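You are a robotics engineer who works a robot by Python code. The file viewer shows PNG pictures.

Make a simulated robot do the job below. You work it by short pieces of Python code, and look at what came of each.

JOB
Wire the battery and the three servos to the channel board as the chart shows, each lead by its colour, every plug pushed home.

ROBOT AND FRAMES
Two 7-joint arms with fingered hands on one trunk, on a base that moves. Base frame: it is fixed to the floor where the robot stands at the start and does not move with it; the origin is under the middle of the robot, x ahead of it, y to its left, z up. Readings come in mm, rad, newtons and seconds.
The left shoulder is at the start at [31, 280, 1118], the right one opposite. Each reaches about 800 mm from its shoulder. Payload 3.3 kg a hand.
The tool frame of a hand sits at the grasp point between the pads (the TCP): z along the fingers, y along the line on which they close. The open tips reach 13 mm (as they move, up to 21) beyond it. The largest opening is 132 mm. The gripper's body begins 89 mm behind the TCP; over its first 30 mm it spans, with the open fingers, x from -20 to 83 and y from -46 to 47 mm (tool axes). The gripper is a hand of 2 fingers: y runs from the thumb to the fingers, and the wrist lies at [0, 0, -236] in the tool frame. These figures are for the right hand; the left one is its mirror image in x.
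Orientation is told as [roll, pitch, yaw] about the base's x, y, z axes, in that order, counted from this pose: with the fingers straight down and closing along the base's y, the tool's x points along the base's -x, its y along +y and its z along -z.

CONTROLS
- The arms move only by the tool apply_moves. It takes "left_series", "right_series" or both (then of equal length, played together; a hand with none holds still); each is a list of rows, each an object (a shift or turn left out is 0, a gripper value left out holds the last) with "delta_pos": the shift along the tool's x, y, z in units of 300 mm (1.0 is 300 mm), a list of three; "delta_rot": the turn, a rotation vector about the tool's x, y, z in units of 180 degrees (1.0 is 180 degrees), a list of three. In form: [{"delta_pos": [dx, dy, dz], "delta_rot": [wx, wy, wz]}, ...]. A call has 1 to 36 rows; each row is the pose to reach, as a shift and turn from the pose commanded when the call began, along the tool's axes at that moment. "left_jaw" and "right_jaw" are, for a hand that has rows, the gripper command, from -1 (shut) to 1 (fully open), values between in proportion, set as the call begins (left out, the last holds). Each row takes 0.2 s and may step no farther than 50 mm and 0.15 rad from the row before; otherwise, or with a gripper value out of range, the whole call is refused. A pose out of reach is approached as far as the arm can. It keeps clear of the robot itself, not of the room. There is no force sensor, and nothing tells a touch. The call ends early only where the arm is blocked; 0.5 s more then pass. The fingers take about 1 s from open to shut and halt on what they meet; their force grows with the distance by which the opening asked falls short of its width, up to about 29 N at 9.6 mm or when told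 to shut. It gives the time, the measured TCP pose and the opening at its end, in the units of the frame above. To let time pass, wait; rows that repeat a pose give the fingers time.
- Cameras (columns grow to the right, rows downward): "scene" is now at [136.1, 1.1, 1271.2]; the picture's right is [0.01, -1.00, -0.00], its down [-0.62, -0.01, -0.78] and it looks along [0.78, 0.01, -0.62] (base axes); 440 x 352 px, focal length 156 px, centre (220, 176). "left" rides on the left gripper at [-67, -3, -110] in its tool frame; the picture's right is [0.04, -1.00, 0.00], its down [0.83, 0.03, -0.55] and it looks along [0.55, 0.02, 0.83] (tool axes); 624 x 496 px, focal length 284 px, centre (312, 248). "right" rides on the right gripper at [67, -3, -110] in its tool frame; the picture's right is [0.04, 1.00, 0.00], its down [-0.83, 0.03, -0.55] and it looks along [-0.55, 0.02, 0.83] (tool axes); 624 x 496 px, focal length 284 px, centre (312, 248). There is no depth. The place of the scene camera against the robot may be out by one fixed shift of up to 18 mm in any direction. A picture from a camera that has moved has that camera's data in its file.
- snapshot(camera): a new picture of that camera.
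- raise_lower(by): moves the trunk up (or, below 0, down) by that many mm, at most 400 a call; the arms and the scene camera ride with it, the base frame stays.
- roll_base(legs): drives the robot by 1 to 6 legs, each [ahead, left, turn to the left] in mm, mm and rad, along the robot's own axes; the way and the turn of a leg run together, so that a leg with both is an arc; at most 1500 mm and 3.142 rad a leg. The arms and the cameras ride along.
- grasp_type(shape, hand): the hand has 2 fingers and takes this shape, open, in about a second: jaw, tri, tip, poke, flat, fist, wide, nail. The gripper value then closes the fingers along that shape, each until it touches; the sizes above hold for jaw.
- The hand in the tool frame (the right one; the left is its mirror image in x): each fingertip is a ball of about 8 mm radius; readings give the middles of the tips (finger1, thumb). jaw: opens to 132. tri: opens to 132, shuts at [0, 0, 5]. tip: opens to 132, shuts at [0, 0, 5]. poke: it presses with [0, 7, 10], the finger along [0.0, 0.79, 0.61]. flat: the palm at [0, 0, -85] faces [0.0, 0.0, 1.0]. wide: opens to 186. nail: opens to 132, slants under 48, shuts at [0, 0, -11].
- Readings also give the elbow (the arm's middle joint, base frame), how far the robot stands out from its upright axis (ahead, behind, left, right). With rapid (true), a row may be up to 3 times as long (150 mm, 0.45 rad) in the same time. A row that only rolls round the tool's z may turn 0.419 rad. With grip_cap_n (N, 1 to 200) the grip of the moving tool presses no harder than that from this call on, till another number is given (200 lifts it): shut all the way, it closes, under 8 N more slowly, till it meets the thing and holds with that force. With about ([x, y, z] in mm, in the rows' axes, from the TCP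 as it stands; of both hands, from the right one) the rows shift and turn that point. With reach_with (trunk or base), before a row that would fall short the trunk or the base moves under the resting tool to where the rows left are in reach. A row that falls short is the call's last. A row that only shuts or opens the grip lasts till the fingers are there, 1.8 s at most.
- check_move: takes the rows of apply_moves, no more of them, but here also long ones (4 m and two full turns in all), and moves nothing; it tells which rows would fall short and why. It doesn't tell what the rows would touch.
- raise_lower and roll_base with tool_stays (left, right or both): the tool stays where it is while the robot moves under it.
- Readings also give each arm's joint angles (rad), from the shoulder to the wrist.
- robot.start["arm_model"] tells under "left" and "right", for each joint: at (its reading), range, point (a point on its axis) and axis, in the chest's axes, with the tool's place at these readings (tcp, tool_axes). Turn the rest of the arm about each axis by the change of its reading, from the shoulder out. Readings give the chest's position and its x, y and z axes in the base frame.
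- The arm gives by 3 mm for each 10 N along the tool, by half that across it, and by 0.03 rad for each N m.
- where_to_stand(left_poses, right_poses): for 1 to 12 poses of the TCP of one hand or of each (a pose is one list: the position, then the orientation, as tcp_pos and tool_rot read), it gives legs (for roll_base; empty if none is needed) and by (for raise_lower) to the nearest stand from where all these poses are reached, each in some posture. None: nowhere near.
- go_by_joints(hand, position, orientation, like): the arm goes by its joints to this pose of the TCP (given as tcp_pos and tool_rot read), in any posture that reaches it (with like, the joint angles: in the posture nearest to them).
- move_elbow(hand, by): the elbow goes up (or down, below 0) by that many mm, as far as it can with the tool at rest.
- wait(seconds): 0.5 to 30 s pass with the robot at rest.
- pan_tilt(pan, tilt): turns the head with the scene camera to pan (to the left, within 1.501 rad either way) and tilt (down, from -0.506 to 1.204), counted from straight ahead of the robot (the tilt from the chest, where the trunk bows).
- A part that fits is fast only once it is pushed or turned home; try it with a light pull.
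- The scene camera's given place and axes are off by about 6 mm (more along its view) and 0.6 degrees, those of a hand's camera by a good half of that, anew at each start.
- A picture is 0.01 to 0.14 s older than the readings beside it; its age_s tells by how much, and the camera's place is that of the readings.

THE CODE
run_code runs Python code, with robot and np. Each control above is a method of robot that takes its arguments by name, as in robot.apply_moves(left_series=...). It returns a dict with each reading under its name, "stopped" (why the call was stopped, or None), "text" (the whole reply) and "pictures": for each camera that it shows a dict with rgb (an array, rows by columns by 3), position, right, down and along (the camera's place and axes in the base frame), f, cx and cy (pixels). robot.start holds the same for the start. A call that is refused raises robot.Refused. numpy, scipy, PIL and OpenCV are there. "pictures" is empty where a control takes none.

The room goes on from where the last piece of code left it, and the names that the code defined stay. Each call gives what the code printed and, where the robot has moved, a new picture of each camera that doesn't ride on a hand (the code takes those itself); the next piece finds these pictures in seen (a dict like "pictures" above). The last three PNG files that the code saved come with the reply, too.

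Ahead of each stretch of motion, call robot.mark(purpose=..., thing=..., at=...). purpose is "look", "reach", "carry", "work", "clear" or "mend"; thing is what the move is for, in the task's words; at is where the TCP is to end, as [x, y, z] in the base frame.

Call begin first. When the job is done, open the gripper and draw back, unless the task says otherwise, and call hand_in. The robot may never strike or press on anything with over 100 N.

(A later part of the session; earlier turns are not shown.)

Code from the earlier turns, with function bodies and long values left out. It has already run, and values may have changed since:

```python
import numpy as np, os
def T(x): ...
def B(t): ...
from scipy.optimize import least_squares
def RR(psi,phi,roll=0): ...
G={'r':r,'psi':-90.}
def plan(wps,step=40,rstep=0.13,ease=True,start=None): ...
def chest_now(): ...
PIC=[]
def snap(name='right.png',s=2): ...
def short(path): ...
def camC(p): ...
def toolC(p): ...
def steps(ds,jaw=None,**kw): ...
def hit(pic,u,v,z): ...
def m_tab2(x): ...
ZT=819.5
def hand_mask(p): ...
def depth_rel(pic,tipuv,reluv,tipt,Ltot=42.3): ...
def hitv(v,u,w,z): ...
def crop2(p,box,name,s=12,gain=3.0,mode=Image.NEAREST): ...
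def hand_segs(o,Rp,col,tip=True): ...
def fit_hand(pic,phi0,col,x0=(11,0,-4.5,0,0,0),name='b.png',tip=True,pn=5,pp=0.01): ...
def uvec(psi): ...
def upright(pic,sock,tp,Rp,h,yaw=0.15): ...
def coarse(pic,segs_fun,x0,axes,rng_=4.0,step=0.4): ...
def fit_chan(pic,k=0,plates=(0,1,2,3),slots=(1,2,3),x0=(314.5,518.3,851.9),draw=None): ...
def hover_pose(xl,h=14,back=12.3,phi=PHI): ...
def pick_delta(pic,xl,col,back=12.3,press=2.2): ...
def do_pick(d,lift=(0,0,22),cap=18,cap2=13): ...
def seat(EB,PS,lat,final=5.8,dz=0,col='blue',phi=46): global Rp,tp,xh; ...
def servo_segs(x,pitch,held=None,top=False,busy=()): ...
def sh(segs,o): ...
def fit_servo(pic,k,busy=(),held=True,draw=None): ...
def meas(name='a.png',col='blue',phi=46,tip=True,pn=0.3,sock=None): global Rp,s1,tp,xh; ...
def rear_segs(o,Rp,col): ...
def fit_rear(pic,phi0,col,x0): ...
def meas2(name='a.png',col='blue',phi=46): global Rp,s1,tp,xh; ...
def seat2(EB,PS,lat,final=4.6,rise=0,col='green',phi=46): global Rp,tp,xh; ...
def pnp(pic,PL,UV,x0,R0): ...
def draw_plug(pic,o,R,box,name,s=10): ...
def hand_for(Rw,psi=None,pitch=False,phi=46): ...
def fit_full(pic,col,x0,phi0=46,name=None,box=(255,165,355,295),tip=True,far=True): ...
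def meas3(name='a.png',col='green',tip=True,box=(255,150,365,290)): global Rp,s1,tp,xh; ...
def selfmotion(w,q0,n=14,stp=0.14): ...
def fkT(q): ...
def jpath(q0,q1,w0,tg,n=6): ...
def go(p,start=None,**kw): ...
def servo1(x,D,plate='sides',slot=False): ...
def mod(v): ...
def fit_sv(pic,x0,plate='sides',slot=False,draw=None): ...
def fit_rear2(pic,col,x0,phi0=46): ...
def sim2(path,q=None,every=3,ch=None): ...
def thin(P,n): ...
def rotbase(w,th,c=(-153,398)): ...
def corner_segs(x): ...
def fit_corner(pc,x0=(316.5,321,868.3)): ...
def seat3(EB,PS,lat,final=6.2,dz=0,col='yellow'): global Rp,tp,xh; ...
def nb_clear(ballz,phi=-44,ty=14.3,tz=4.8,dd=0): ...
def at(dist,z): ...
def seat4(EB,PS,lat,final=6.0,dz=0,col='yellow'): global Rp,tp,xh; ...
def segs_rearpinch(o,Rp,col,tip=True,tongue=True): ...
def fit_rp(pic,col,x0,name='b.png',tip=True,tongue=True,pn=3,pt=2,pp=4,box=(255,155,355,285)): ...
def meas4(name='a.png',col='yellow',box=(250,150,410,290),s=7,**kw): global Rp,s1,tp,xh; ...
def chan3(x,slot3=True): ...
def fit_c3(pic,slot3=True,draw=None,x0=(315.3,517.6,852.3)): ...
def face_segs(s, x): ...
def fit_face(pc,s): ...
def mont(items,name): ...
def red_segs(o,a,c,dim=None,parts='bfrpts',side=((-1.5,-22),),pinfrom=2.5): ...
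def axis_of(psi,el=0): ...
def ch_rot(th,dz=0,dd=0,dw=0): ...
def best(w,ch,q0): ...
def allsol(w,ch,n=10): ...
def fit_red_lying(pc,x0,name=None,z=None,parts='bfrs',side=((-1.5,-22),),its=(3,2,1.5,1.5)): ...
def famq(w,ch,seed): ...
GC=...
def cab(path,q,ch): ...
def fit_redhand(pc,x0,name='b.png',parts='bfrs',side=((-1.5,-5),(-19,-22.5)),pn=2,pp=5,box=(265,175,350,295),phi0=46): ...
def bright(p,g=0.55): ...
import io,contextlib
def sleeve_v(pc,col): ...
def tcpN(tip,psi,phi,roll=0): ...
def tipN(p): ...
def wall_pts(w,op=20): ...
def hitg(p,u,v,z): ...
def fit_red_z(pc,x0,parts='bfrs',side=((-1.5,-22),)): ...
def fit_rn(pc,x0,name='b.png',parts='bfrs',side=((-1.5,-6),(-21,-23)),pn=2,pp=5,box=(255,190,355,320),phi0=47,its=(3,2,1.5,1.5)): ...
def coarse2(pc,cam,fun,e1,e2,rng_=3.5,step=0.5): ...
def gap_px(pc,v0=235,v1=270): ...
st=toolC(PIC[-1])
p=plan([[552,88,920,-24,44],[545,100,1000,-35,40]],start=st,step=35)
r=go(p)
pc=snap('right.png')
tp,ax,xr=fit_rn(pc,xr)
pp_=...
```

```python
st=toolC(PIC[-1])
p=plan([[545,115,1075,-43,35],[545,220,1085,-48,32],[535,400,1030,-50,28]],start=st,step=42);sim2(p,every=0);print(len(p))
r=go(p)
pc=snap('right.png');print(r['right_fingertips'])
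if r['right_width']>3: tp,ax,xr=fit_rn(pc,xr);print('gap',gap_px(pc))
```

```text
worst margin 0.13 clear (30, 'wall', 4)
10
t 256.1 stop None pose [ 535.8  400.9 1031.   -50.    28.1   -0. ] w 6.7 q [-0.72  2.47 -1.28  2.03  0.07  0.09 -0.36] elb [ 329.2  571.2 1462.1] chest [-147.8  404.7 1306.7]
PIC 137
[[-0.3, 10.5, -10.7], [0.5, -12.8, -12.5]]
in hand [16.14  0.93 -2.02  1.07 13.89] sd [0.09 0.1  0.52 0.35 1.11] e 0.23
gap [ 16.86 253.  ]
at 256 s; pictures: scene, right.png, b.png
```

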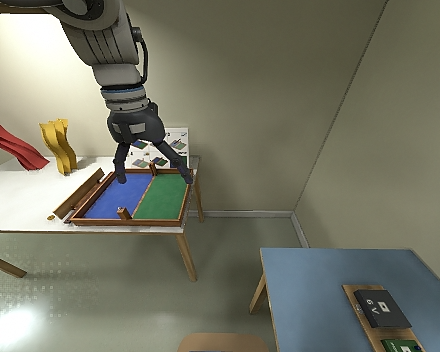

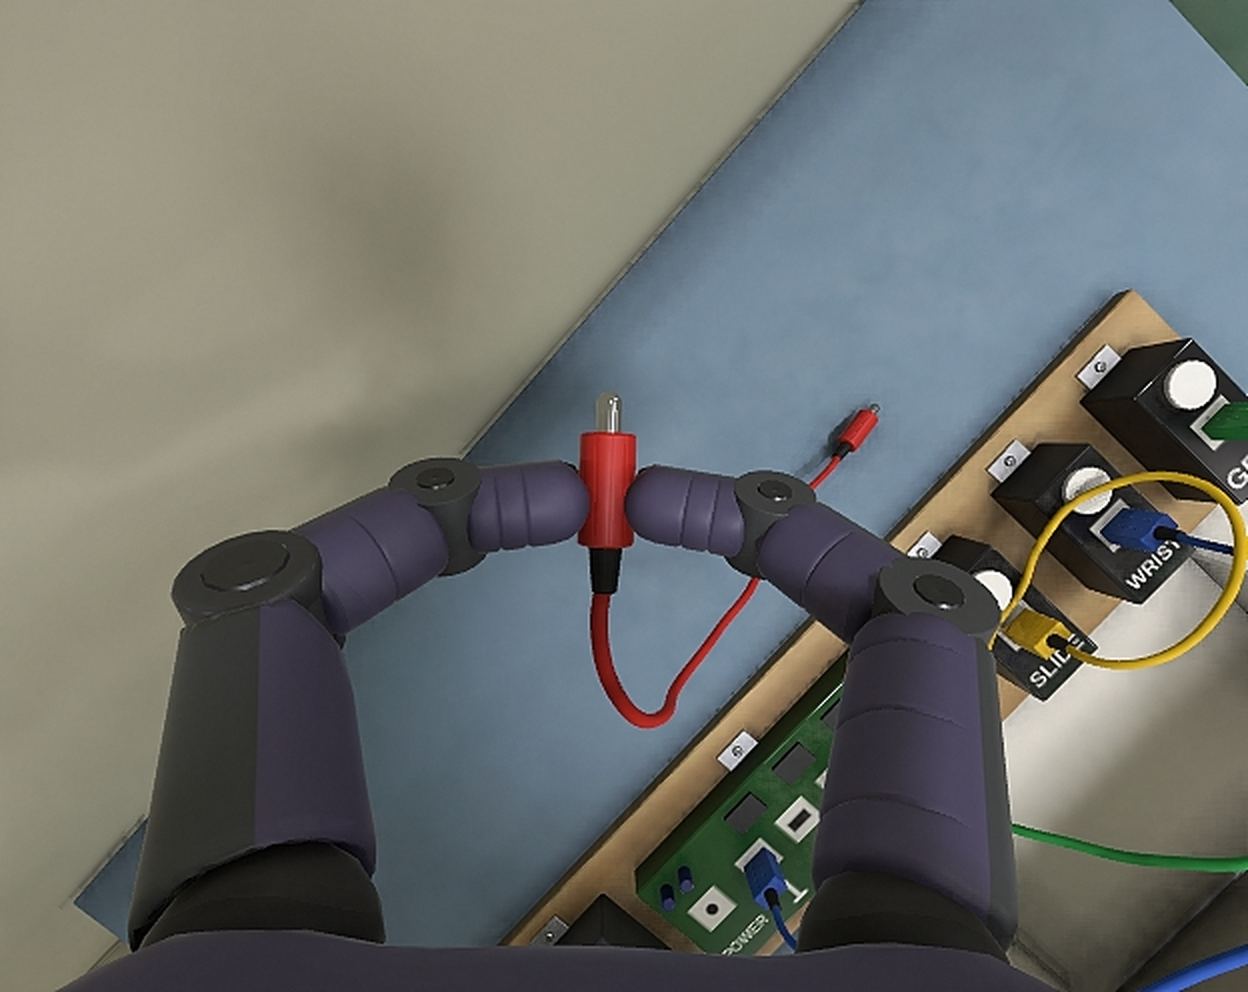

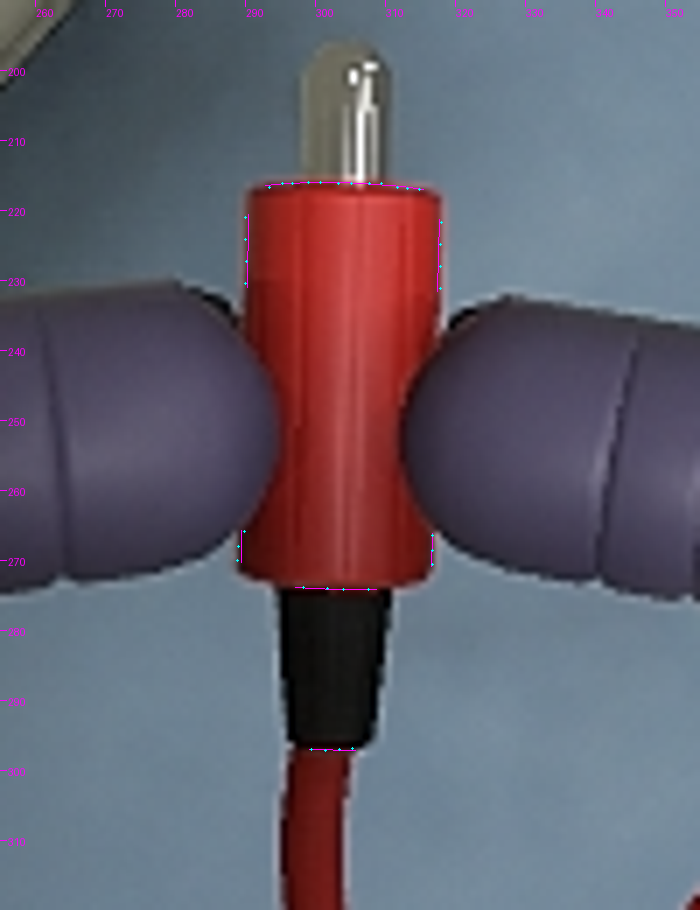

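```python
pc=PIC[-1];A_=hit(pc,434,206,ZT+6);B_=hit(pc,423,222,ZT+6);print('tail',A_,B_,np.degrees(np.arctan2(*(A_-B_)[[1,0]])))
TN=np.array([0,-0.8,-11.6])
st=toolC(pc)
for dz in (0,-50):
    ch=ch_rot(0,dz=dz)
    for nm,w,seed in [('lay',tcpN([485,780,829],85,60),[0,1.2,-1,1,0,-0.8,-2.5]),('lay70',tcpN([485,780,829],70,60),[0,1.2,-1,1,0,-0.8,-2.5]),
        ('pow40',tcpN([315,557.7,877],40,-30),[0.5,1.5,-1.5,1.4,-0.5,0.8,-2.3]),('pow-40',tcpN([315,557.7,877],-40,-30),[0.3,1.6,-1.2,1.4,-0.5,0.9,-1]),
        ('tail',tcpN([470,435,829],-90,60),[0,1.2,-1,1,0,-0.8,0]),('bat-40',tcpN([315,646.5,890],-40,-30),[0.3,1.6,-1.2,1.4,-0.5,0.9,-1])]:
        f_=famq(w,ch,seed);print(dz,nm,max(f_,key=lambda o:o[0]) if f_ else None)
for i in (3,21,66): print(i,toolC(PIC[i]).round(),PIC[i]['r']['right_joint angles'],T(PIC[i]['r']['chest position']),PIC[i]['r']['robot x, y, heading'])
```

```text
tail [442.4  283.02 825.5 ] [438.9  304.93 825.5 ] -80.91773252088022
0 lay (0.41, (75, 3), array([ 0.52,  1.02, -2.16,  0.68,  0.93, -0.09, -2.59]), array([ 368.,  495., 1149.]))
0 lay70 (0.33, (93, 3), array([ 0.69,  1.09, -2.21,  1.06,  0.79, -0.44, -2.67]), array([ 380.,  508., 1176.]))
0 pow40 (0.39, (142, 2), array([ 1.38,  1.37, -2.13,  1.59, -1.08,  0.41, -2.1 ]), array([ 412.,  501., 1276.]))
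0 pow-40 (0.57, (145, 11), array([ 0.78,  1.78, -1.99,  1.95, -0.04,  0.2 , -0.88]), array([ 423.,  390., 1324.]))
0 tail None
0 bat-40 (0.66, (146, 11), array([ 1.01,  1.67, -1.86,  1.85, -0.35,  0.2 , -0.76]), array([ 425.,  418., 1300.]))
-50 lay (0.2, (68, 2), array([ 0.77,  1.25, -2.24,  1.09,  0.88, -0.1 , -2.8 ]), array([ 401.,  489., 1163.]))
-50 lay70 (0.2, (73, 2), array([ 0.93,  1.26, -2.34,  1.34,  0.78, -0.46, -2.8 ]), array([ 403.,  498., 1176.]))
-50 pow40 (0.21, (98, 1), array([ 1.75,  1.46, -2.3 ,  1.71, -1.26,  0.41, -2.08]), array([ 419.,  479., 1247.]))
-50 pow-40 (0.45, (101, 1), array([ 1.43,  2.07, -2.11,  2.07, -0.63,  0.2 , -0.97]), array([ 401.,  305., 1259.]))
-50 tail None
-50 bat-40 (0.54, (98, 1), array([ 1.51,  1.82, -2.03,  1.96, -0.7 ,  0.19, -0.77]), array([ 421.,  375., 1247.]))
3 [468. 718. 833.  84.  49.   0.] [0.597, 1.206, -2.229, 1.101, 0.831, -0.133, -2.793] [-149.2  404.8 1343.2] [237.3, 220.6, 1.773]
21 [493. 701. 833.  57.  46.   0.] [0.759, 1.269, -2.224, 1.398, 0.532, -0.562, -2.576] [-150.7  404.2 1343.6] [237.3, 220.6, 1.773]
66 [543. 590. 849.  85.  46.   0.] [-0.283, 1.234, -1.414, 0.792, 0.972, 0.227, -2.738] [-149.4  403.7 1341.5] [237.4, 220.6, 1.773]
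at 256 s; pictures: none, as the robot has not moved
```

```python
st=toolC(PIC[-1]);ch=chest_now()
for lay,ps in (([530,735],0),([530,700],0),([525,720],15)):
    dn=tcpN([*lay,828],ps,62);hv=tcpN([*lay,846],ps,58)
    p=plan([[540,540,965,-36,36],[548,lay[1]-20,890,ps-12,49],hv],start=st,step=45);print(lay,ps,len(p),short(p));q=sim2(np.vstack([p,dn]),every=3)
    up=tcpN([315,646.5,901],-20,-28)
    p2=plan([dn+[-3,0,25,-2,-6,0],tcpN([440,690,925],-12,15),tcpN([345,652,915],-19,-21),up],start=dn,step=48,rstep=0.145);print(len(p2));q=sim2(p2,q=q,every=3)
```

```text
[530, 735] 0 11 right hand would fall short: row 6, 7, 8, 9, 10, 11 (row 6:  ... (row 6: joint 1 at its end (1 is at the shoulder); short by 33.0 mm and 0.07 rad; another posture of the arm reaches the last pose; with reach_with th
0 [ 536.  439. 1011.  -47.   30.    0.] [-0.73  2.46 -1.03  2.   -0.15  0.07 -0.31] err 0.001 mg 0.11 wall (37, 16)
3 [541. 555. 959. -34.  37.   0.] [-0.98  2.33 -0.34  1.75 -0.72  0.   -0.34] err 0.0 mg 0.17 wall (46, 16)
5 [545. 635. 931. -25.  42.   0.] [-1.15  2.37 -0.12  1.53 -0.88  0.04 -0.48] err 0.167 mg 0.0 wall (53, 16)
6 [547. 675. 916. -20.  44.   0.] [-1.15  2.42 -0.12  1.49 -0.89  0.02 -0.54] err 0.274 mg 0.0 wall (58, 16)
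7 [548. 708. 898. -14.  48.   0.] [-1.15  2.44 -0.12  1.49 -0.88 -0.06 -0.59] err 0.376 mg 0.0 wall (66, 16)
8 [547. 724. 876.  -8.  52.   0.] [-1.15  2.41 -0.12  1.52 -0.88 -0.2  -0.63] err 0.475 mg 0.0 table (73, 17)
9 [543. 733. 852.  -3.  56.   0.] [-1.15  2.36 -0.12  1.57 -0.88 -0.37 -0.66] err 0.578 mg 0.0 board (45, 12)
10 [540. 734. 840.   0.  58.   0.] [-1.15  2.32 -0.12  1.59 -0.88 -0.48 -0.69] err 0.63 mg 0.0 board (26, 12)
11 [540. 734. 823.   0.  62.   0.] [-1.15  2.27 -0.12  1.61 -0.89 -0.56 -0.69] err 0.711 mg 0.0 board (6, 12)
worst margin 0.0 clear (6, 'board', 11)
12
0 [536. 734. 852.  -2.  54.   0.] [-1.15  2.38 -0.12  1.58 -0.87 -0.36 -0.65] err 0.565 mg 0.0 board (46, 13)
1 [525. 730. 871.  -5.  47.   0.] [-1.15  2.43 -0.12  1.56 -0.81 -0.2  -0.65] err 0.44 mg 0.0 board (71, 13)
2 [508. 721. 888.  -7.  39.   0.] [-1.15  2.46 -0.12  1.56 -0.73 -0.07 -0.64] err 0.314 mg 0.0 board (85, 14)
3 [487. 710. 901.  -8.  31.   0.] [-1.15  2.57 -0.21  1.67 -0.47 -0.02 -0.52] err 0.092 mg 0.0 wall (89, 16)
6 [424. 681. 913. -14.   8.   0.] [-0.93  2.12  0.03  1.7  -0.66  0.11 -0.81] err 0.0 mg 0.22 board (82, 17)
9 [358. 657. 907. -18. -16.   0.] [-0.55  1.76 -0.14  1.73 -0.7   0.29 -1.  ] err 0.001 mg 0.6 board (64, 17)
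11 [310. 648. 891. -20. -28.   0.] [-0.26  1.64 -0.5   1.76 -0.56  0.36 -1.03] err 0.0 mg 0.76 board (44, 17)
worst margin 0.0 clear (44, 'board', 11)
[530, 700] 0 10 right hand would fall short: row 5, 6, 7, 8, 9, 10 (row 5: j ... (row 5: joint 1 at its end (1 is at the shoulder); short by 4.0 mm and 0.017 rad; another posture of the arm reaches the last pose; with reach_with th
0 [ 536.  442. 1012.  -47.   30.    0.] [-0.74  2.46 -1.03  2.   -0.16  0.07 -0.3 ] err 0.001 mg 0.1 wall (37, 16)
3 [541. 561. 955. -33.  38.   0.] [-1.02  2.34 -0.31  1.74 -0.72 -0.   -0.34] err 0.0 mg 0.13 wall (47, 16)
4 [544. 602. 938. -28.  40.   0.] [-1.15  2.3  -0.07  1.61 -0.89 -0.07 -0.44] err 0.017 mg 0.0 wall (51, 16)
5 [546. 641. 919. -21.  44.   0.] [-1.15  2.32 -0.07  1.54 -0.93 -0.1  -0.54] err 0.209 mg 0.0 wall (57, 16)
6 [548. 671. 900. -15.  47.   0.] [-1.15  2.33 -0.07  1.54 -0.93 -0.2  -0.6 ] err 0.323 mg 0.0 wall (65, 16)
7 [547. 688. 877.  -9.  51.   0.] [-1.15  2.3  -0.07  1.57 -0.94 -0.35 -0.64] err 0.434 mg 0.0 board (67, 13)
8 [543. 698. 853.  -3.  56.   0.] [-1.15  2.24 -0.07  1.61 -0.94 -0.54 -0.69] err 0.553 mg 0.0 board (33, 12)
9 [540. 699. 840.   0.  58.   0.] [-1.15  2.18 -0.07  1.63 -0.94 -0.65 -0.73] err 0.616 mg 0.0 board (11, 12)
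10 [540. 699. 823.   0.  62.   0.] [-1.15  2.1  -0.07  1.63 -0.93 -0.77 -0.77] err 0.704 mg 0.0 board (-17, 12)
worst margin 0.0 clear (-17, 'board', 10)
12
0 [536. 699. 852.  -2.  54.   0.] [-1.15  2.25 -0.07  1.62 -0.93 -0.52 -0.68] err 0.543 mg 0.0 board (32, 13)
1 [525. 698. 871.  -5.  47.   0.] [-1.15  2.32 -0.07  1.61 -0.87 -0.35 -0.68] err 0.411 mg 0.0 board (62, 13)
2 [508. 697. 888.  -7.  39.   0.] [-1.15  2.37 -0.07  1.61 -0.79 -0.19 -0.67] err 0.283 mg 0.0 board (84, 14)
3 [487. 695. 901.  -8.  31.   0.] [-1.15  2.57 -0.24  1.71 -0.45 -0.06 -0.5 ] err 0.079 mg 0.0 wall (89, 16)
6 [424. 684. 913. -14.   8.   0.] [-0.94  2.14  0.02  1.69 -0.65  0.12 -0.8 ] err 0.001 mg 0.21 board (82, 17)
9 [358. 657. 907. -18. -16.   0.] [-0.56  1.76 -0.14  1.73 -0.69  0.29 -1.  ] err 0.001 mg 0.59 board (64, 17)
11 [310. 648. 891. -20. -28.   0.] [-0.26  1.64 -0.49  1.76 -0.56  0.36 -1.03] err 0.0 mg 0.76 board (44, 17)
worst margin 0.0 clear (32, 'board', 0)
[525, 720] 15 12 right hand would fall short: row 6, 7, 8, 9, 10, 11, 12 (row ... (row 6: joint 1 at its end (1 is at the shoulder); short by 13.0 mm and 0.035 rad; another posture of the arm reaches the last pose; with reach_with t
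0 [ 536.  440. 1012.  -47.   30.    0.] [-0.74  2.46 -1.03  2.   -0.16  0.07 -0.3 ] err 0.001 mg 0.11 wall (37, 16)
3 [541. 557. 958. -33.  37.   0.] [-0.99  2.34 -0.33  1.76 -0.72 -0.01 -0.35] err 0.0 mg 0.16 wall (46, 16)
5 [544. 624. 933. -20.  41.   0.] [-1.15  2.17  0.14  1.59 -1.07 -0.23 -0.62] err 0.061 mg 0.0 wall (54, 16)
6 [546. 651. 922. -13.  43.   0.] [-1.15  2.22  0.14  1.58 -1.07 -0.26 -0.66] err 0.193 mg 0.0 wall (58, 16)
7 [547. 675. 911.  -6.  45.   0.] [-1.15  2.22  0.14  1.58 -1.06 -0.33 -0.73] err 0.26 mg 0.0 wall (62, 16)
8 [548. 694. 897.   1.  48.   0.] [-1.15  2.2   0.14  1.59 -1.03 -0.43 -0.81] err 0.32 mg 0.0 wall (68, 16)
9 [546. 708. 877.   7.  51.   0.] [-1.15  2.14  0.14  1.62 -0.98 -0.57 -0.91] err 0.376 mg 0.0 board (65, 13)
10 [539. 718. 853.  12.  56.   0.] [-1.15  2.01  0.16  1.66 -0.87 -0.77 -1.12] err 0.426 mg 0.0 board (31, 12)
11 [535. 722. 840.  15.  58.   0.] [-1.15  1.88  0.18  1.68 -0.72 -0.91 -1.35] err 0.449 mg 0.0 board (11, 12)
12 [535. 722. 823.  15.  62.   0.] [-1.15  1.67  0.23  1.68 -0.52 -1.08 -1.69] err 0.538 mg 0.0 board (-19, 12)
worst margin 0.0 clear (-19, 'board', 12)
13
0 [531. 722. 851.  12.  55.   0.] [-1.15  1.67  0.46  1.7  -0.73 -1.04 -1.65] err 0.511 mg 0.0 board (28, 13)
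1 [522. 720. 868.   9.  48.   0.] [-1.15  2.22 -0.03  1.64 -0.8  -0.6  -0.91] err 0.427 mg 0.0 board (56, 13)
2 [510. 715. 883.   4.  41.   0.] [-1.15  2.3  -0.03  1.63 -0.77 -0.4  -0.85] err 0.307 mg 0.0 board (80, 14)
3 [495. 710. 896.  -1.  35.   0.] [-1.15  2.44 -0.13  1.64 -0.63 -0.15 -0.71] err 0.213 mg 0.0 wall (90, 16)
4 [479. 703. 905.  -5.  29.   0.] [-1.15  2.52 -0.19  1.66 -0.48 -0.03 -0.59] err 0.049 mg 0.0 wall (91, 16)
6 [442. 688. 914. -12.  15.   0.] [-1.01  2.25  0.    1.68 -0.63  0.07 -0.74] err 0.001 mg 0.14 board (86, 17)
9 [381. 664. 910. -17.  -9.   0.] [-0.72  1.88 -0.04  1.73 -0.67  0.24 -0.94] err 0.0 mg 0.43 board (70, 17)
12 [310. 648. 891. -20. -28.   0.] [-0.26  1.64 -0.5   1.76 -0.56  0.36 -1.03] err 0.0 mg 0.76 board (44, 17)
worst margin 0.0 clear (28, 'board', 0)
at 256 s; pictures: scene
```

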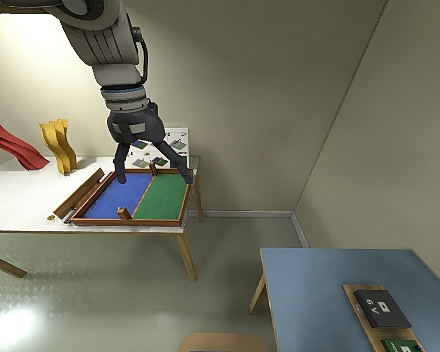

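```python
for o in famq(st,ch,G['r']['right_joint angles'])[::3]: print(o)
def quiet(f,*a,**k):
    with contextlib.redirect_stdout(io.StringIO()) as s: out=f(*a,**k)
    return out,s.getvalue().strip().split('\n')[-1]
for lay,ps in (([530,735],0),([525,720],25)):
  dn=tcpN([*lay,828],ps,62);hv=tcpN([*lay,846],ps,58)
  for mid in ([[540,400,930,-45,38],[545,560,880,ps/2-15,48]],[[545,380,900,-35,42],[550,540,875,ps/2-5,48]],[[550,400,900,-20,42],[550,560,875,ps,48]],[[540,400,900,-50,30],[540,580,875,-40,30],[545,700,870,-20,45]]):
    p=plan(mid+[hv],start=st,step=45);s_=short(np.vstack([p,dn]));q,t=quiet(sim2,np.vstack([p,dn]));print(lay,ps,mid[0],len(p),s_[:70],q,t)
```

```text
(0.0, (161, 0), array([-1.15,  2.57, -1.39,  2.02,  0.57,  0.05, -0.2 ]), array([ 313.,  634., 1394.]))
(0.0, (161, 0), array([-1.15,  2.57, -1.39,  2.02,  0.57,  0.05, -0.2 ]), array([ 313.,  634., 1394.]))
(0.0, (161, 0), array([-1.15,  2.57, -1.39,  2.02,  0.57,  0.05, -0.2 ]), array([ 313.,  634., 1394.]))
(0.0, (161, 0), array([-1.15,  2.57, -1.39,  2.02,  0.57,  0.05, -0.2 ]), array([ 313.,  634., 1394.]))
(0.0, (161, 0), array([-1.15,  2.57, -1.39,  2.02,  0.57,  0.05, -0.2 ]), array([ 313.,  634., 1394.]))
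(0.0, (161, 0), array([-1.15,  2.57, -1.39,  2.02,  0.57,  0.05, -0.2 ]), array([ 313.,  634., 1394.]))
(0.06, (161, 0), array([-0.85,  2.51, -1.29,  2.03,  0.2 ,  0.08, -0.3 ]), array([ 326.,  593., 1444.]))
(0.16, (161, 0), array([-0.48,  2.41, -1.2 ,  2.03, -0.23,  0.08, -0.43]), array([ 346.,  525., 1478.]))
(0.27, (161, 0), array([-0.09,  2.29, -1.16,  2.01, -0.65,  0.04, -0.55]), array([ 368.,  451., 1477.]))
(0.39, (161, 0), array([ 0.32,  2.18, -1.19,  1.98, -1.04, -0.04, -0.66]), array([ 387.,  387., 1447.]))
(0.08, (161, 0), array([ 0.77,  2.09, -1.29,  1.94, -1.38, -0.15, -0.74]), array([ 399.,  344., 1399.]))
(0.01, (161, 0), array([ 0.88,  2.08, -1.32,  1.93, -1.46, -0.18, -0.76]), array([ 401.,  337., 1387.]))
(0.01, (161, 0), array([ 0.88,  2.08, -1.32,  1.93, -1.46, -0.18, -0.76]), array([ 401.,  337., 1387.]))
[530, 735] 0 [540, 400, 930, -45, 38] 12 every row is in reach [-1.15  2.19 -0.03  1.58 -0.92 -0.7  -0.78] worst margin 0.0 clear (6, 'board', 12)
[530, 735] 0 [545, 380, 900, -35, 42] 13 every row is in reach [ 0.57  0.81 -1.16  0.89 -0.39 -1.29 -2.1 ] worst margin 0.21 clear (6, 'board', 13)
[530, 735] 0 [550, 400, 900, -20, 42] 13 every row is in reach [ 0.58  0.81 -1.17  0.89 -0.41 -1.28 -2.08] worst margin 0.21 clear (6, 'board', 13)
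[530, 735] 0 [540, 400, 900, -50, 30] 15 every row is in reach [-1.15  2.57 -0.33  1.63 -0.37 -0.3  -0.81] worst margin 0.0 clear (6, 'board', 15)
[525, 720] 25 [540, 400, 930, -45, 38] 13 every row is in reach [-1.15  2.05 -0.33  1.77 -0.1  -1.02 -1.51] worst margin 0.0 clear (-15, 'board', 13)
[525, 720] 25 [545, 380, 900, -35, 42] 14 every row is in reach [ 0.49  1.08 -1.59  1.29  0.27 -1.14 -2.43] worst margin 0.2 clear (-15, 'board', 14)
[525, 720] 25 [550, 400, 900, -20, 42] 16 every row is in reach [ 0.52  1.08 -1.62  1.29  0.24 -1.14 -2.39] worst margin 0.21 clear (-15, 'board', 16)
[525, 720] 25 [540, 400, 900, -50, 30] 18 every row is in reach [-1.15  1.66  0.11  1.71 -0.08 -1.12 -2.1 ] worst margin 0.0 clear (-15, 'board', 18)
at 256 s; pictures: scene
```

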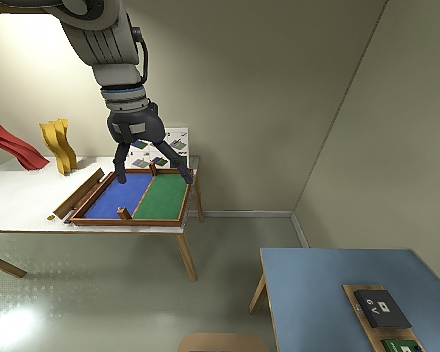

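```python
GC=np.vstack([GC[:12],[[316,518,900],[316,512,960],[316,480,1010],[316,430,1035],[320,412,960]]])
lay=[545,735];ps=20
dn=tcpN([*lay,828],ps,59);hv=tcpN([*lay,846],ps,56)
for mid in ([[550,385,905,-35,36],[558,550,885,0,42]],[[550,395,915,-38,33],[560,560,885,-5,40]]):
    p=plan(mid+[hv],start=st,step=48,rstep=0.14);print(len(p),short(np.vstack([p,dn])));q=sim2(np.vstack([p,dn]),every=2);print([c_[0] for c_ in cab(p,G['r']['right_joint angles'],ch)],max(wall_pts(w,8)[1] for w in p))
    up=tcpN([315,646.5,901],-15,-31)
    p2=plan([dn+[-3,0,25,-2,-6,0],tcpN([440,690,925],0,15),tcpN([345,652,915],-12,-23),up],start=dn,step=48,rstep=0.145);print(len(p2),short(np.vstack([p,dn,p2])));q=sim2(p2,q=q,every=3)
```

```text
12 every row is in reach
0 [540. 391. 984. -46.  31.   0.] [-0.74  2.31 -1.1   2.   -0.13 -0.08 -0.38] err 0.001 mg 0.25 wall (34, 16)
2 [550. 385. 904. -34.  36.   0.] [-0.77  1.95 -0.79  1.89 -0.49 -0.44 -0.57] err 0.0 mg 0.38 wall (35, 16)
4 [555. 438. 894. -19.  39.   0.] [-0.54  1.8  -0.76  1.89 -0.67 -0.68 -0.87] err 0.001 mg 0.61 wall (38, 16)
6 [558. 529. 888.  -3.  41.   0.] [-0.31  1.64 -0.67  1.82 -0.8  -0.84 -1.24] err 0.0 mg 0.66 wall (42, 16)
8 [558. 622. 870.   9.  46.   0.] [-0.13  1.4  -0.62  1.66 -0.67 -1.04 -1.79] err 0.0 mg 0.8 wall (55, 16)
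10 [555. 715. 846.  18.  54.   0.] [ 0.25  1.18 -1.    1.4  -0.16 -1.09 -2.36] err 0.0 mg 0.64 board (38, 12)
12 [555. 738. 822.  20.  59.   0.] [ 0.48  1.05 -1.38  1.18 -0.   -1.07 -2.34] err 0.0 mg 0.66 board (3, 12)
worst margin 0.25 clear (3, 'board', 12)
[146, 115, 82, 69, 65, 60, 62, 69, 76, 83, 79, 78] 591.8
13 every row is in reach
0 [550. 738. 851.  17.  52.   0.] [ 0.46  1.16 -1.12  1.34 -0.39 -1.05 -2.2 ] err 0.0 mg 0.8 board (47, 12)
3 [496. 713. 900.   7.  31.   0.] [ 0.59  1.23 -0.8   1.47 -1.34 -0.81 -1.61] err 0.001 mg 0.13 wall (80, 16)
6 [428. 683. 914.  -2.  10.   0.] [ 0.92  1.37 -1.16  1.6  -1.38 -0.29 -1.34] err 0.0 mg 0.09 board (86, 17)
9 [371. 661. 909.  -9. -13.   0.] [ 1.01  1.51 -1.4   1.62 -1.13  0.16 -1.32] err 0.0 mg 0.34 board (68, 17)
12 [309. 647. 891. -15. -31.   0.] [ 0.81  1.57 -1.48  1.66 -0.71  0.45 -1.19] err 0.0 mg 0.76 board (42, 17)
worst margin 0.04 clear (42, 'board', 12)
12 every row is in reach
0 [540. 397. 986. -47.  30.   0.] [-0.73  2.32 -1.1   1.99 -0.12 -0.04 -0.38] err 0.001 mg 0.24 wall (32, 16)
2 [551. 396. 912. -36.  33.   0.] [-0.72  1.99 -0.84  1.88 -0.45 -0.34 -0.57] err 0.0 mg 0.43 wall (28, 16)
4 [557. 457. 897. -22.  36.   0.] [-0.53  1.82 -0.68  1.84 -0.74 -0.55 -0.85] err 0.0 mg 0.62 wall (30, 16)
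6 [560. 545. 888.  -7.  39.   0.] [-0.32  1.56 -0.48  1.73 -0.99 -0.78 -1.23] err 0.001 mg 0.48 wall (35, 16)
8 [559. 631. 869.   6.  45.   0.] [-0.1   1.32 -0.51  1.59 -0.81 -1.04 -1.78] err 0.0 mg 0.66 wall (51, 16)
10 [556. 716. 846.  17.  54.   0.] [ 0.26  1.17 -0.99  1.38 -0.19 -1.09 -2.34] err 0.0 mg 0.66 board (38, 12)
12 [555. 738. 822.  20.  59.   0.] [ 0.49  1.05 -1.39  1.18 -0.01 -1.07 -2.33] err 0.0 mg 0.67 board (3, 12)
worst margin 0.24 clear (3, 'board', 12)
[149, 128, 100, 90, 83, 82, 86, 91, 92, 95, 81, 79] 595.7
13 every row is in reach
0 [550. 738. 851.  17.  52.   0.] [ 0.46  1.16 -1.13  1.34 -0.4  -1.05 -2.19] err 0.0 mg 0.81 board (47, 12)
3 [496. 713. 900.   7.  31.   0.] [ 0.59  1.23 -0.81  1.48 -1.34 -0.8  -1.6 ] err 0.001 mg 0.13 wall (80, 16)
6 [428. 683. 914.  -2.  10.   0.] [ 0.92  1.37 -1.16  1.6  -1.38 -0.29 -1.34] err 0.0 mg 0.09 board (86, 17)
9 [371. 661. 909.  -9. -13.   0.] [ 1.01  1.51 -1.4   1.62 -1.13  0.16 -1.32] err 0.0 mg 0.34 board (68, 17)
12 [309. 647. 891. -15. -31.   0.] [ 0.81  1.57 -1.48  1.66 -0.71  0.45 -1.19] err 0.0 mg 0.76 board (42, 17)
worst margin 0.04 clear (42, 'board', 12)
at 256 s; pictures: scene
```

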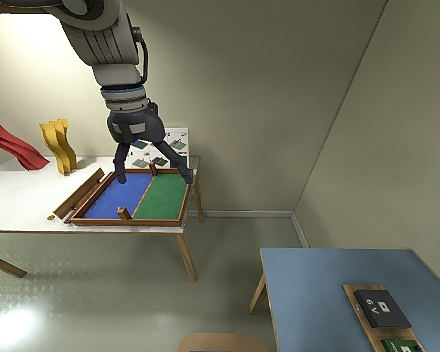

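```python
hv=tcpN([*lay,842],ps,56)
p=plan([[550,385,905,-35,36],[558,550,885,0,42],hv],start=st,step=48,rstep=0.14)
robot.mark(purpose='carry',thing='red lead, first plug to the battery',at=list(B(hv[:3])))
r=go(p)
pc=snap('right.png');print(r['right_fingertips'],tipN(pc).round(1))
if r['right_width']>3: tp,ax,xr=fit_rn(pc,xr,pp=8);print('gap',gap_px(pc))
```

```text
t 259.0 stop None pose [560.3 737.8 834.6  19.5  55.9  -0.3] w 6.1 q [ 0.18  1.04 -0.86  1.25  0.09 -1.04 -2.69] elb [ 374.1  470.6 1150.9] chest [-148.8  406.3 1308.1]
PIC 138
[[0.5, 9.6, -11.1], [0.8, -12.2, -11.6]] [549.6 736.8 839.8]
in hand [16.23  0.55 -3.31  0.63 13.57] sd [0.09 0.1  0.53 0.34 1.13] e 0.27
gap [ 13.57 253.  ]
at 259 s; pictures: scene, right.png, b.png
```

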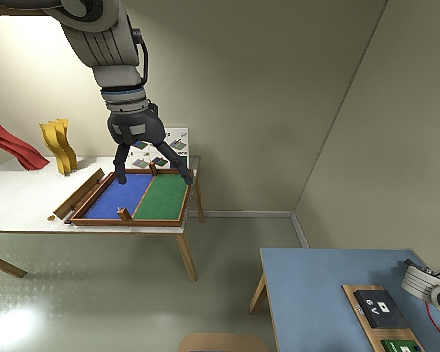

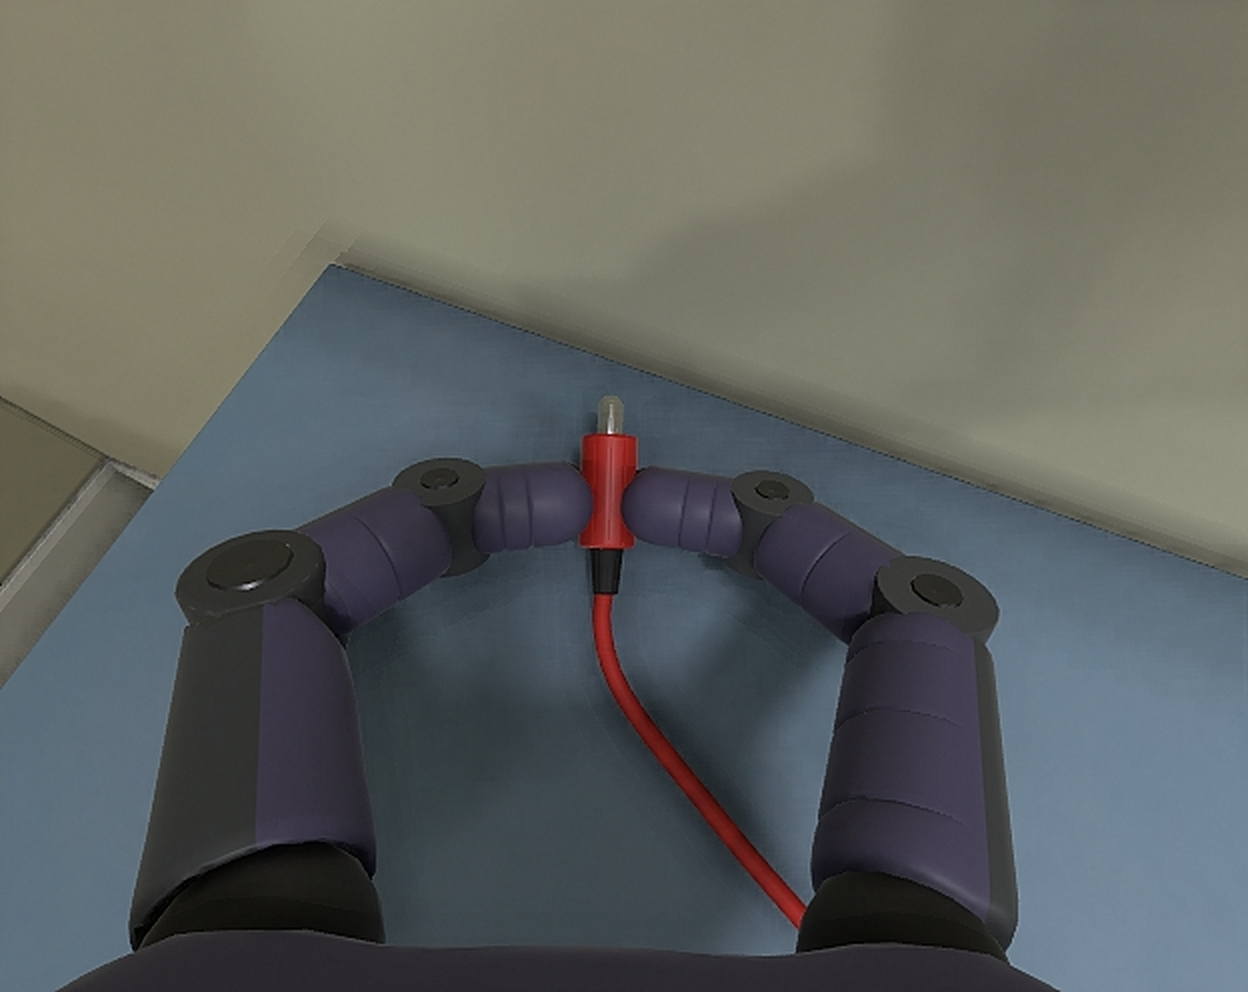

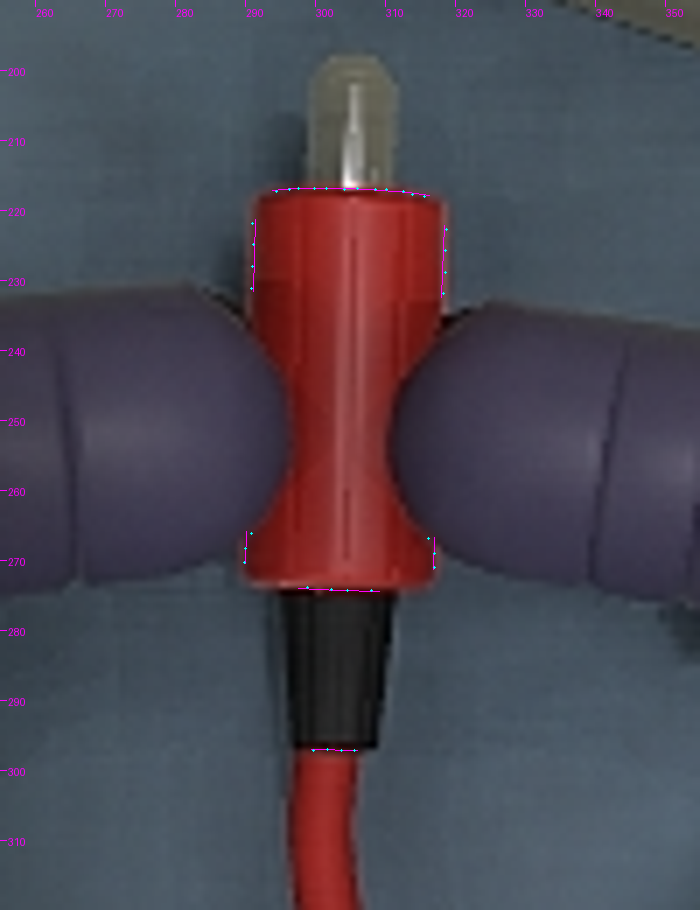

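```python
st=toolC(PIC[-1]);t0=tipN(PIC[-1])
p=np.array([tcpN([t0[0]-dd,t0[1],z],st[3],ph) for dd,z,ph in ((0.3,835,57),(0.6,831,58),(1,828.5,59),(1,826.8,59))])
robot.mark(purpose='mend',thing='red plug, seat it in the pinch',at=list(B(p[-1][:3])))
r=go(p,grip_cap_n=2)
pc=snap(None);print(r['right_fingertips'],tipN(pc).round(1))
tp,ax,xr=fit_rn(pc,[15.5,0.5,-2.5,0,0],phi0=59,pp=3);print('gap',gap_px(pc))
```

```text
t 260.1 stop None pose [558.4 738.8 823.9  19.7  58.8   0.1] w 6.9 q [ 0.26  1.01 -1.04  1.18  0.21 -1.05 -2.68] elb [ 362.7  480.3 1141. ] chest [-149.7  404.2 1307.1]
PIC 139
[[0.0, 9.9, -10.8], [0.8, -12.2, -11.6]] [546.7 736.2 828.4]
in hand [19.2   0.81 -6.02  1.71  6.55] sd [0.42 0.12 0.5  0.48 1.39] e 0.41
gap [ 16.25 251.  ]
at 260 s; pictures: scene, b.png
```

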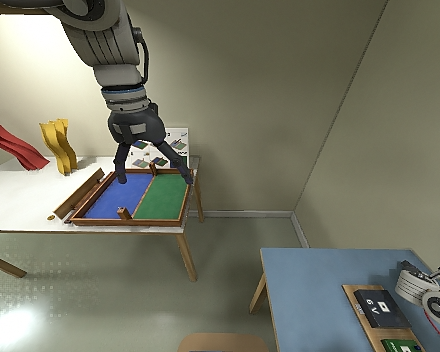

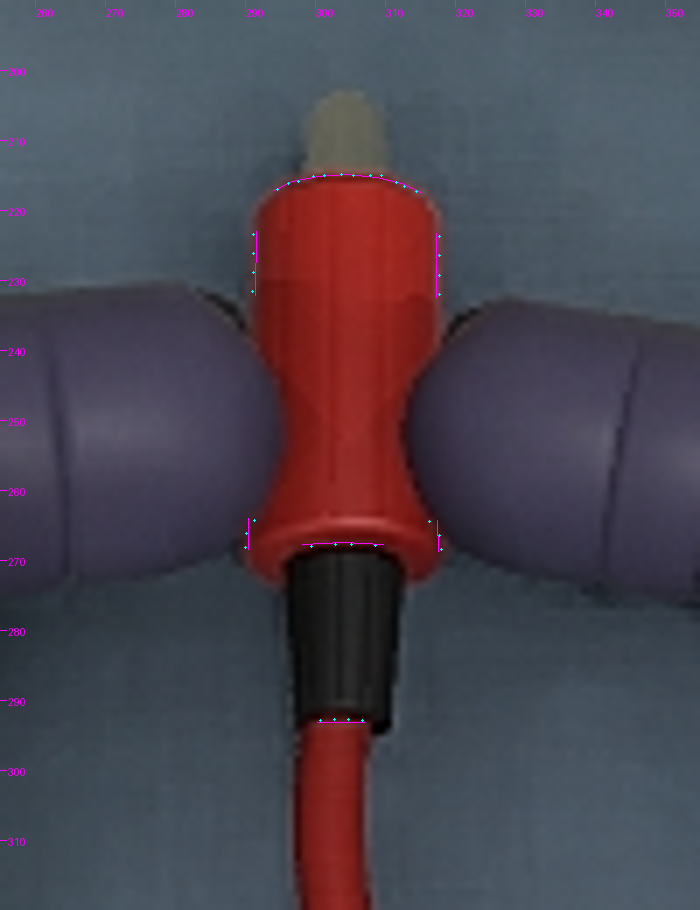

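```python
tp,ax,xr=fit_rn(pc,[18,0.7,-4,1,0],phi0=59,pp=0.3,side=((-2.5,-9),),name=None)
st=toolC(PIC[-1]);u=uvec(st[3]);fw=xr[0]-14.5;print('forward',fw)
robot.mark(purpose='mend',thing='red plug, pinch it anew',at=list(B(st[:3]+u*fw)))
r=steps([[0,0,1.5],u*fw*0.6+[0,0,1.5],u*fw+[0,0,0.3],u*fw+[0,0,-1.0]],jaw=16,grip_cap_n=14)
pc=snap(None);print(r['right_fingertips'],tipN(pc).round(1))
tp,ax,xr=fit_rn(pc,[14.5,0.5,-2.5,1,0],phi0=59,pp=0.5,side=((-2,-22),))
```

```text
in hand [17.57  0.85 -4.43  2.92  0.2 ] sd [0.24 0.15 0.38 1.39 0.39] e 0.49
forward 3.066442046693979
t 261.4 stop None pose [558.7 740.8 822.8  19.9  58.8   0. ] w 14.8 q [ 0.26  1.01 -1.04  1.17  0.2  -1.03 -2.68] elb [ 363.1  482.8 1139.3] chest [-149.5  405.  1307.9]
PIC 140
[[-0.8, 14.9, -10.5], [-0.7, -16.3, -11.7]] [548.2 736.8 828.3]
in hand [16.3   5.27 -1.78 16.52  0.09] sd [0.26 0.07 0.4  0.27 0.48] e 0.4
at 261 s; pictures: scene, b.png
```

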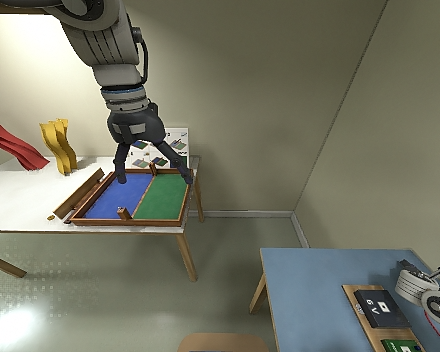

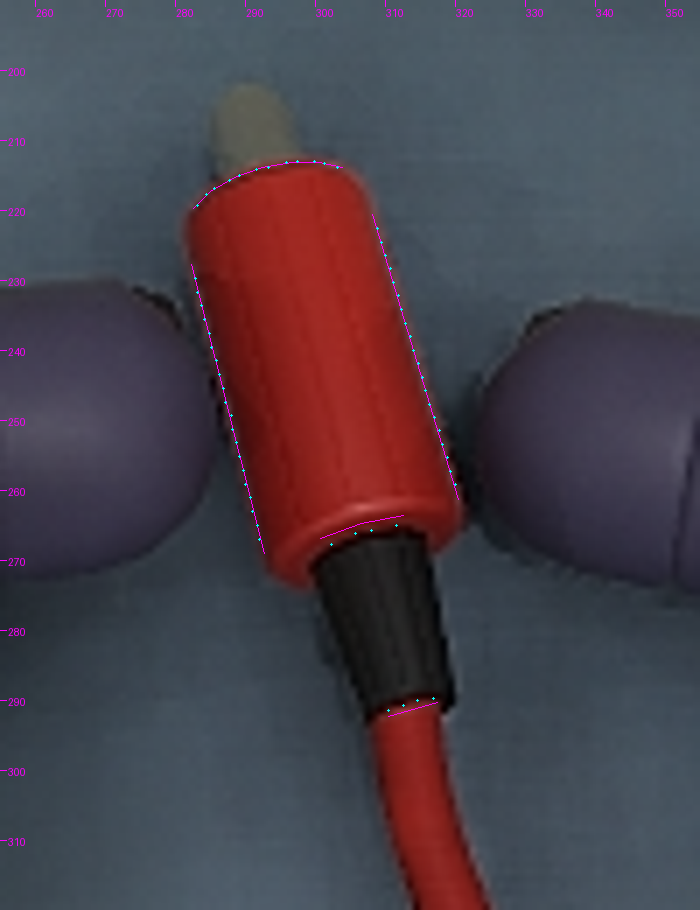

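```python
r=steps([[0,0,0],[0,0,0]],jaw=0,grip_cap_n=13)
pc=snap(None);print(r['right_fingertips'],tipN(pc).round(1))
def fit_rn2(pc,x0,**k):
    k.setdefault('parts','bfs');k.setdefault('side',((-2,-8),));return fit_rn(pc,x0,**k)
tp,ax,xr=fit_rn(pc,[16.5,2,-2,6,0],phi0=59,pp=0.5,side=((-2.5,-9),),parts='bfs');print('gap',gap_px(pc))
```

```text
t 262.3 stop None pose [558.9 740.9 822.5  19.8  58.8   0.1] w 10.0 q [ 0.26  1.01 -1.04  1.17  0.2  -1.03 -2.68] elb [ 363.1  482.8 1139.3] chest [-149.4  405.1 1307.9]
PIC 141
[[-0.1, 10.9, -12.7], [0.2, -13.5, -11.5]] [548.4 737.  828. ]
in hand [16.34  1.67 -1.74  2.53  0.14] sd [0.2  0.13 0.3  1.24 0.51] e 0.1
gap [ 19.44 251.  ]
at 262 s; pictures: scene, b.png
```

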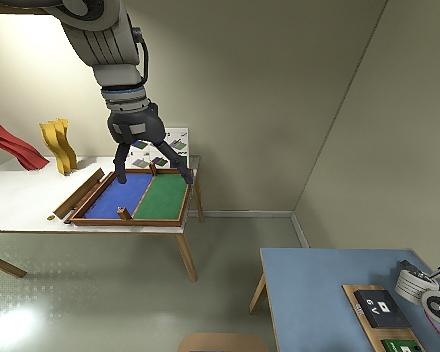

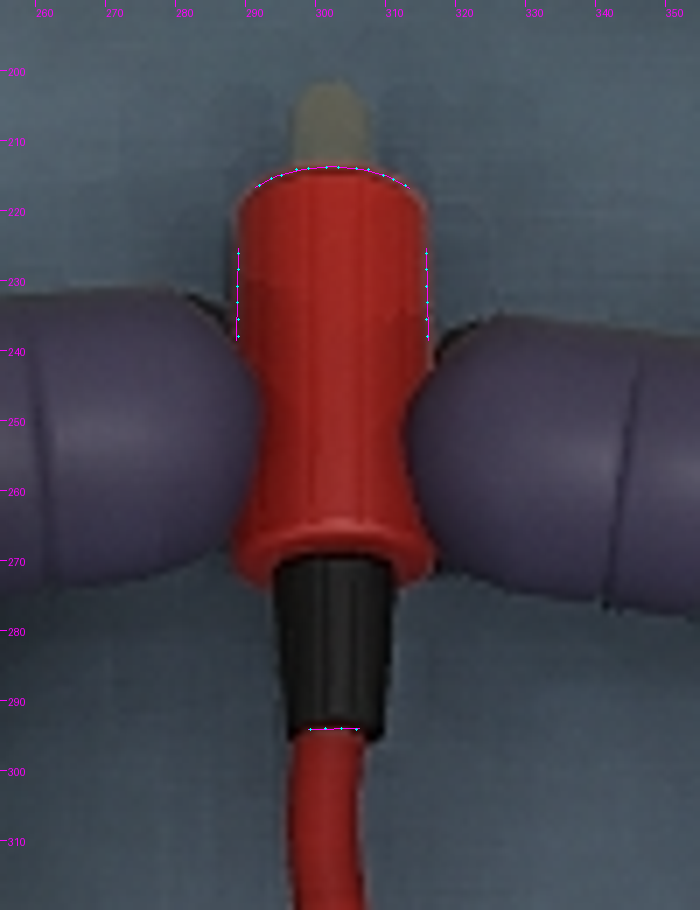

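```python
st=toolC(PIC[-1]);t0=tipN(PIC[-1])
def plug_pose(tp,ax,tip,psi):
    # hand pose with the plug's axis straight down, its tip at `tip`, hand yaw psi
    s=least_squares(lambda x:(RR(psi,x[0],x[1])@ax)[:2],[-30,0]);R=RR(psi,*s.x);return np.r_[np.array(tip)-R@tp,psi,s.x]
BAT=np.array([315,646.5,866.])
for psE,psM in ((-10,8),(-15,0),(0,15),(-25,-10)):
    up=plug_pose(tp,ax,BAT+[0,0,10],psE);up[4]+=3;up[:3]=BAT+[0,0,10]-RR(*up[3:])@tp
    p=np.vstack([[st+[0,0,5,0,0,0]],plan([tcpN(t0+[-8,-2,35],st[3]-2,50),tcpN([440,690,925],psM,15),tcpN([345,652,915],psE+2,-20),up],start=st+[0,0,5,0,0,0],step=48,rstep=0.143)])
    q,t=quiet(sim2,p);print(psE,psM,up.round(1),len(p),short(p),q,t)
```

```text
-10 8 [309.7 646.  891.5 -10.  -28.1  -2.5] 13 every row is in reach [ 0.7   1.5  -1.25  1.6  -0.93  0.41 -1.29] worst margin 0.04 clear (8, 'board', 0)
-15 0 [309.7 646.5 891.5 -15.  -28.1  -2.5] 14 every row is in reach [ 0.82  1.54 -1.43  1.65 -0.82  0.4  -1.18] worst margin 0.04 clear (8, 'board', 0)
0 15 [309.9 645.1 891.5   0.  -28.1  -2.5] 13 every row is in reach [ 0.92  1.43 -1.42  1.51 -1.07  0.43 -1.5 ] worst margin 0.11 clear (8, 'board', 0)
-25 -10 [309.8 647.4 891.5 -25.  -28.1  -2.5] 14 every row is in reach [ 0.92  1.6  -1.6   1.74 -0.66  0.35 -0.98] worst margin 0.03 clear (8, 'board', 0)
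at 262 s; pictures: scene
```

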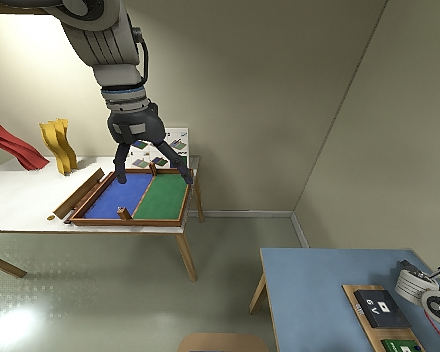

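```python
psE,psM=-8,15
up=plug_pose(tp,ax,BAT+[0,0,10],psE);up[4]+=3;up[:3]=BAT+[0,0,10]-RR(*up[3:])@tp
p=np.vstack([[st+[0,0,5,0,0,0]],plan([tcpN(t0+[-8,-2,35],st[3]-1,50),tcpN([440,690,925],psM,15),tcpN([345,652,915],psE+3,-20),up],start=st+[0,0,5,0,0,0],step=48,rstep=0.143)])
robot.mark(purpose='carry',thing='red plug to the battery socket',at=list(B(up[:3])))
r=go(p,grip_cap_n=8)
pc=snap('right.png');print(r['right_fingertips'],tipN(pc).round(1))
if r['right_width']>3: tp,ax,xr=fit_rn(pc,xr,phi0=59,pp=6,side=((-2.5,-9),),parts='bfs');print('gap',gap_px(pc))
```

```text
t 265.5 stop None pose [307.9 647.1 889.1  -7.9 -27.9  -2.6] w 6.1 q [ 0.26  1.46 -0.73  1.59 -1.05  0.37 -1.36] elb [ 418.2  461.1 1261.7] chest [-149.2  405.4 1306. ]
PIC 142
[[0.1, 12.7, -9.8], [0.0, -10.3, -12.7]] [312.7 648.1 899.6]
in hand [18.14  2.41 -2.68  8.69  4.57] sd [0.74 0.17 0.72 1.64 3.12] e 0.44
gap [ 15.43 251.  ]
at 266 s; pictures: scene, right.png, b.png
```

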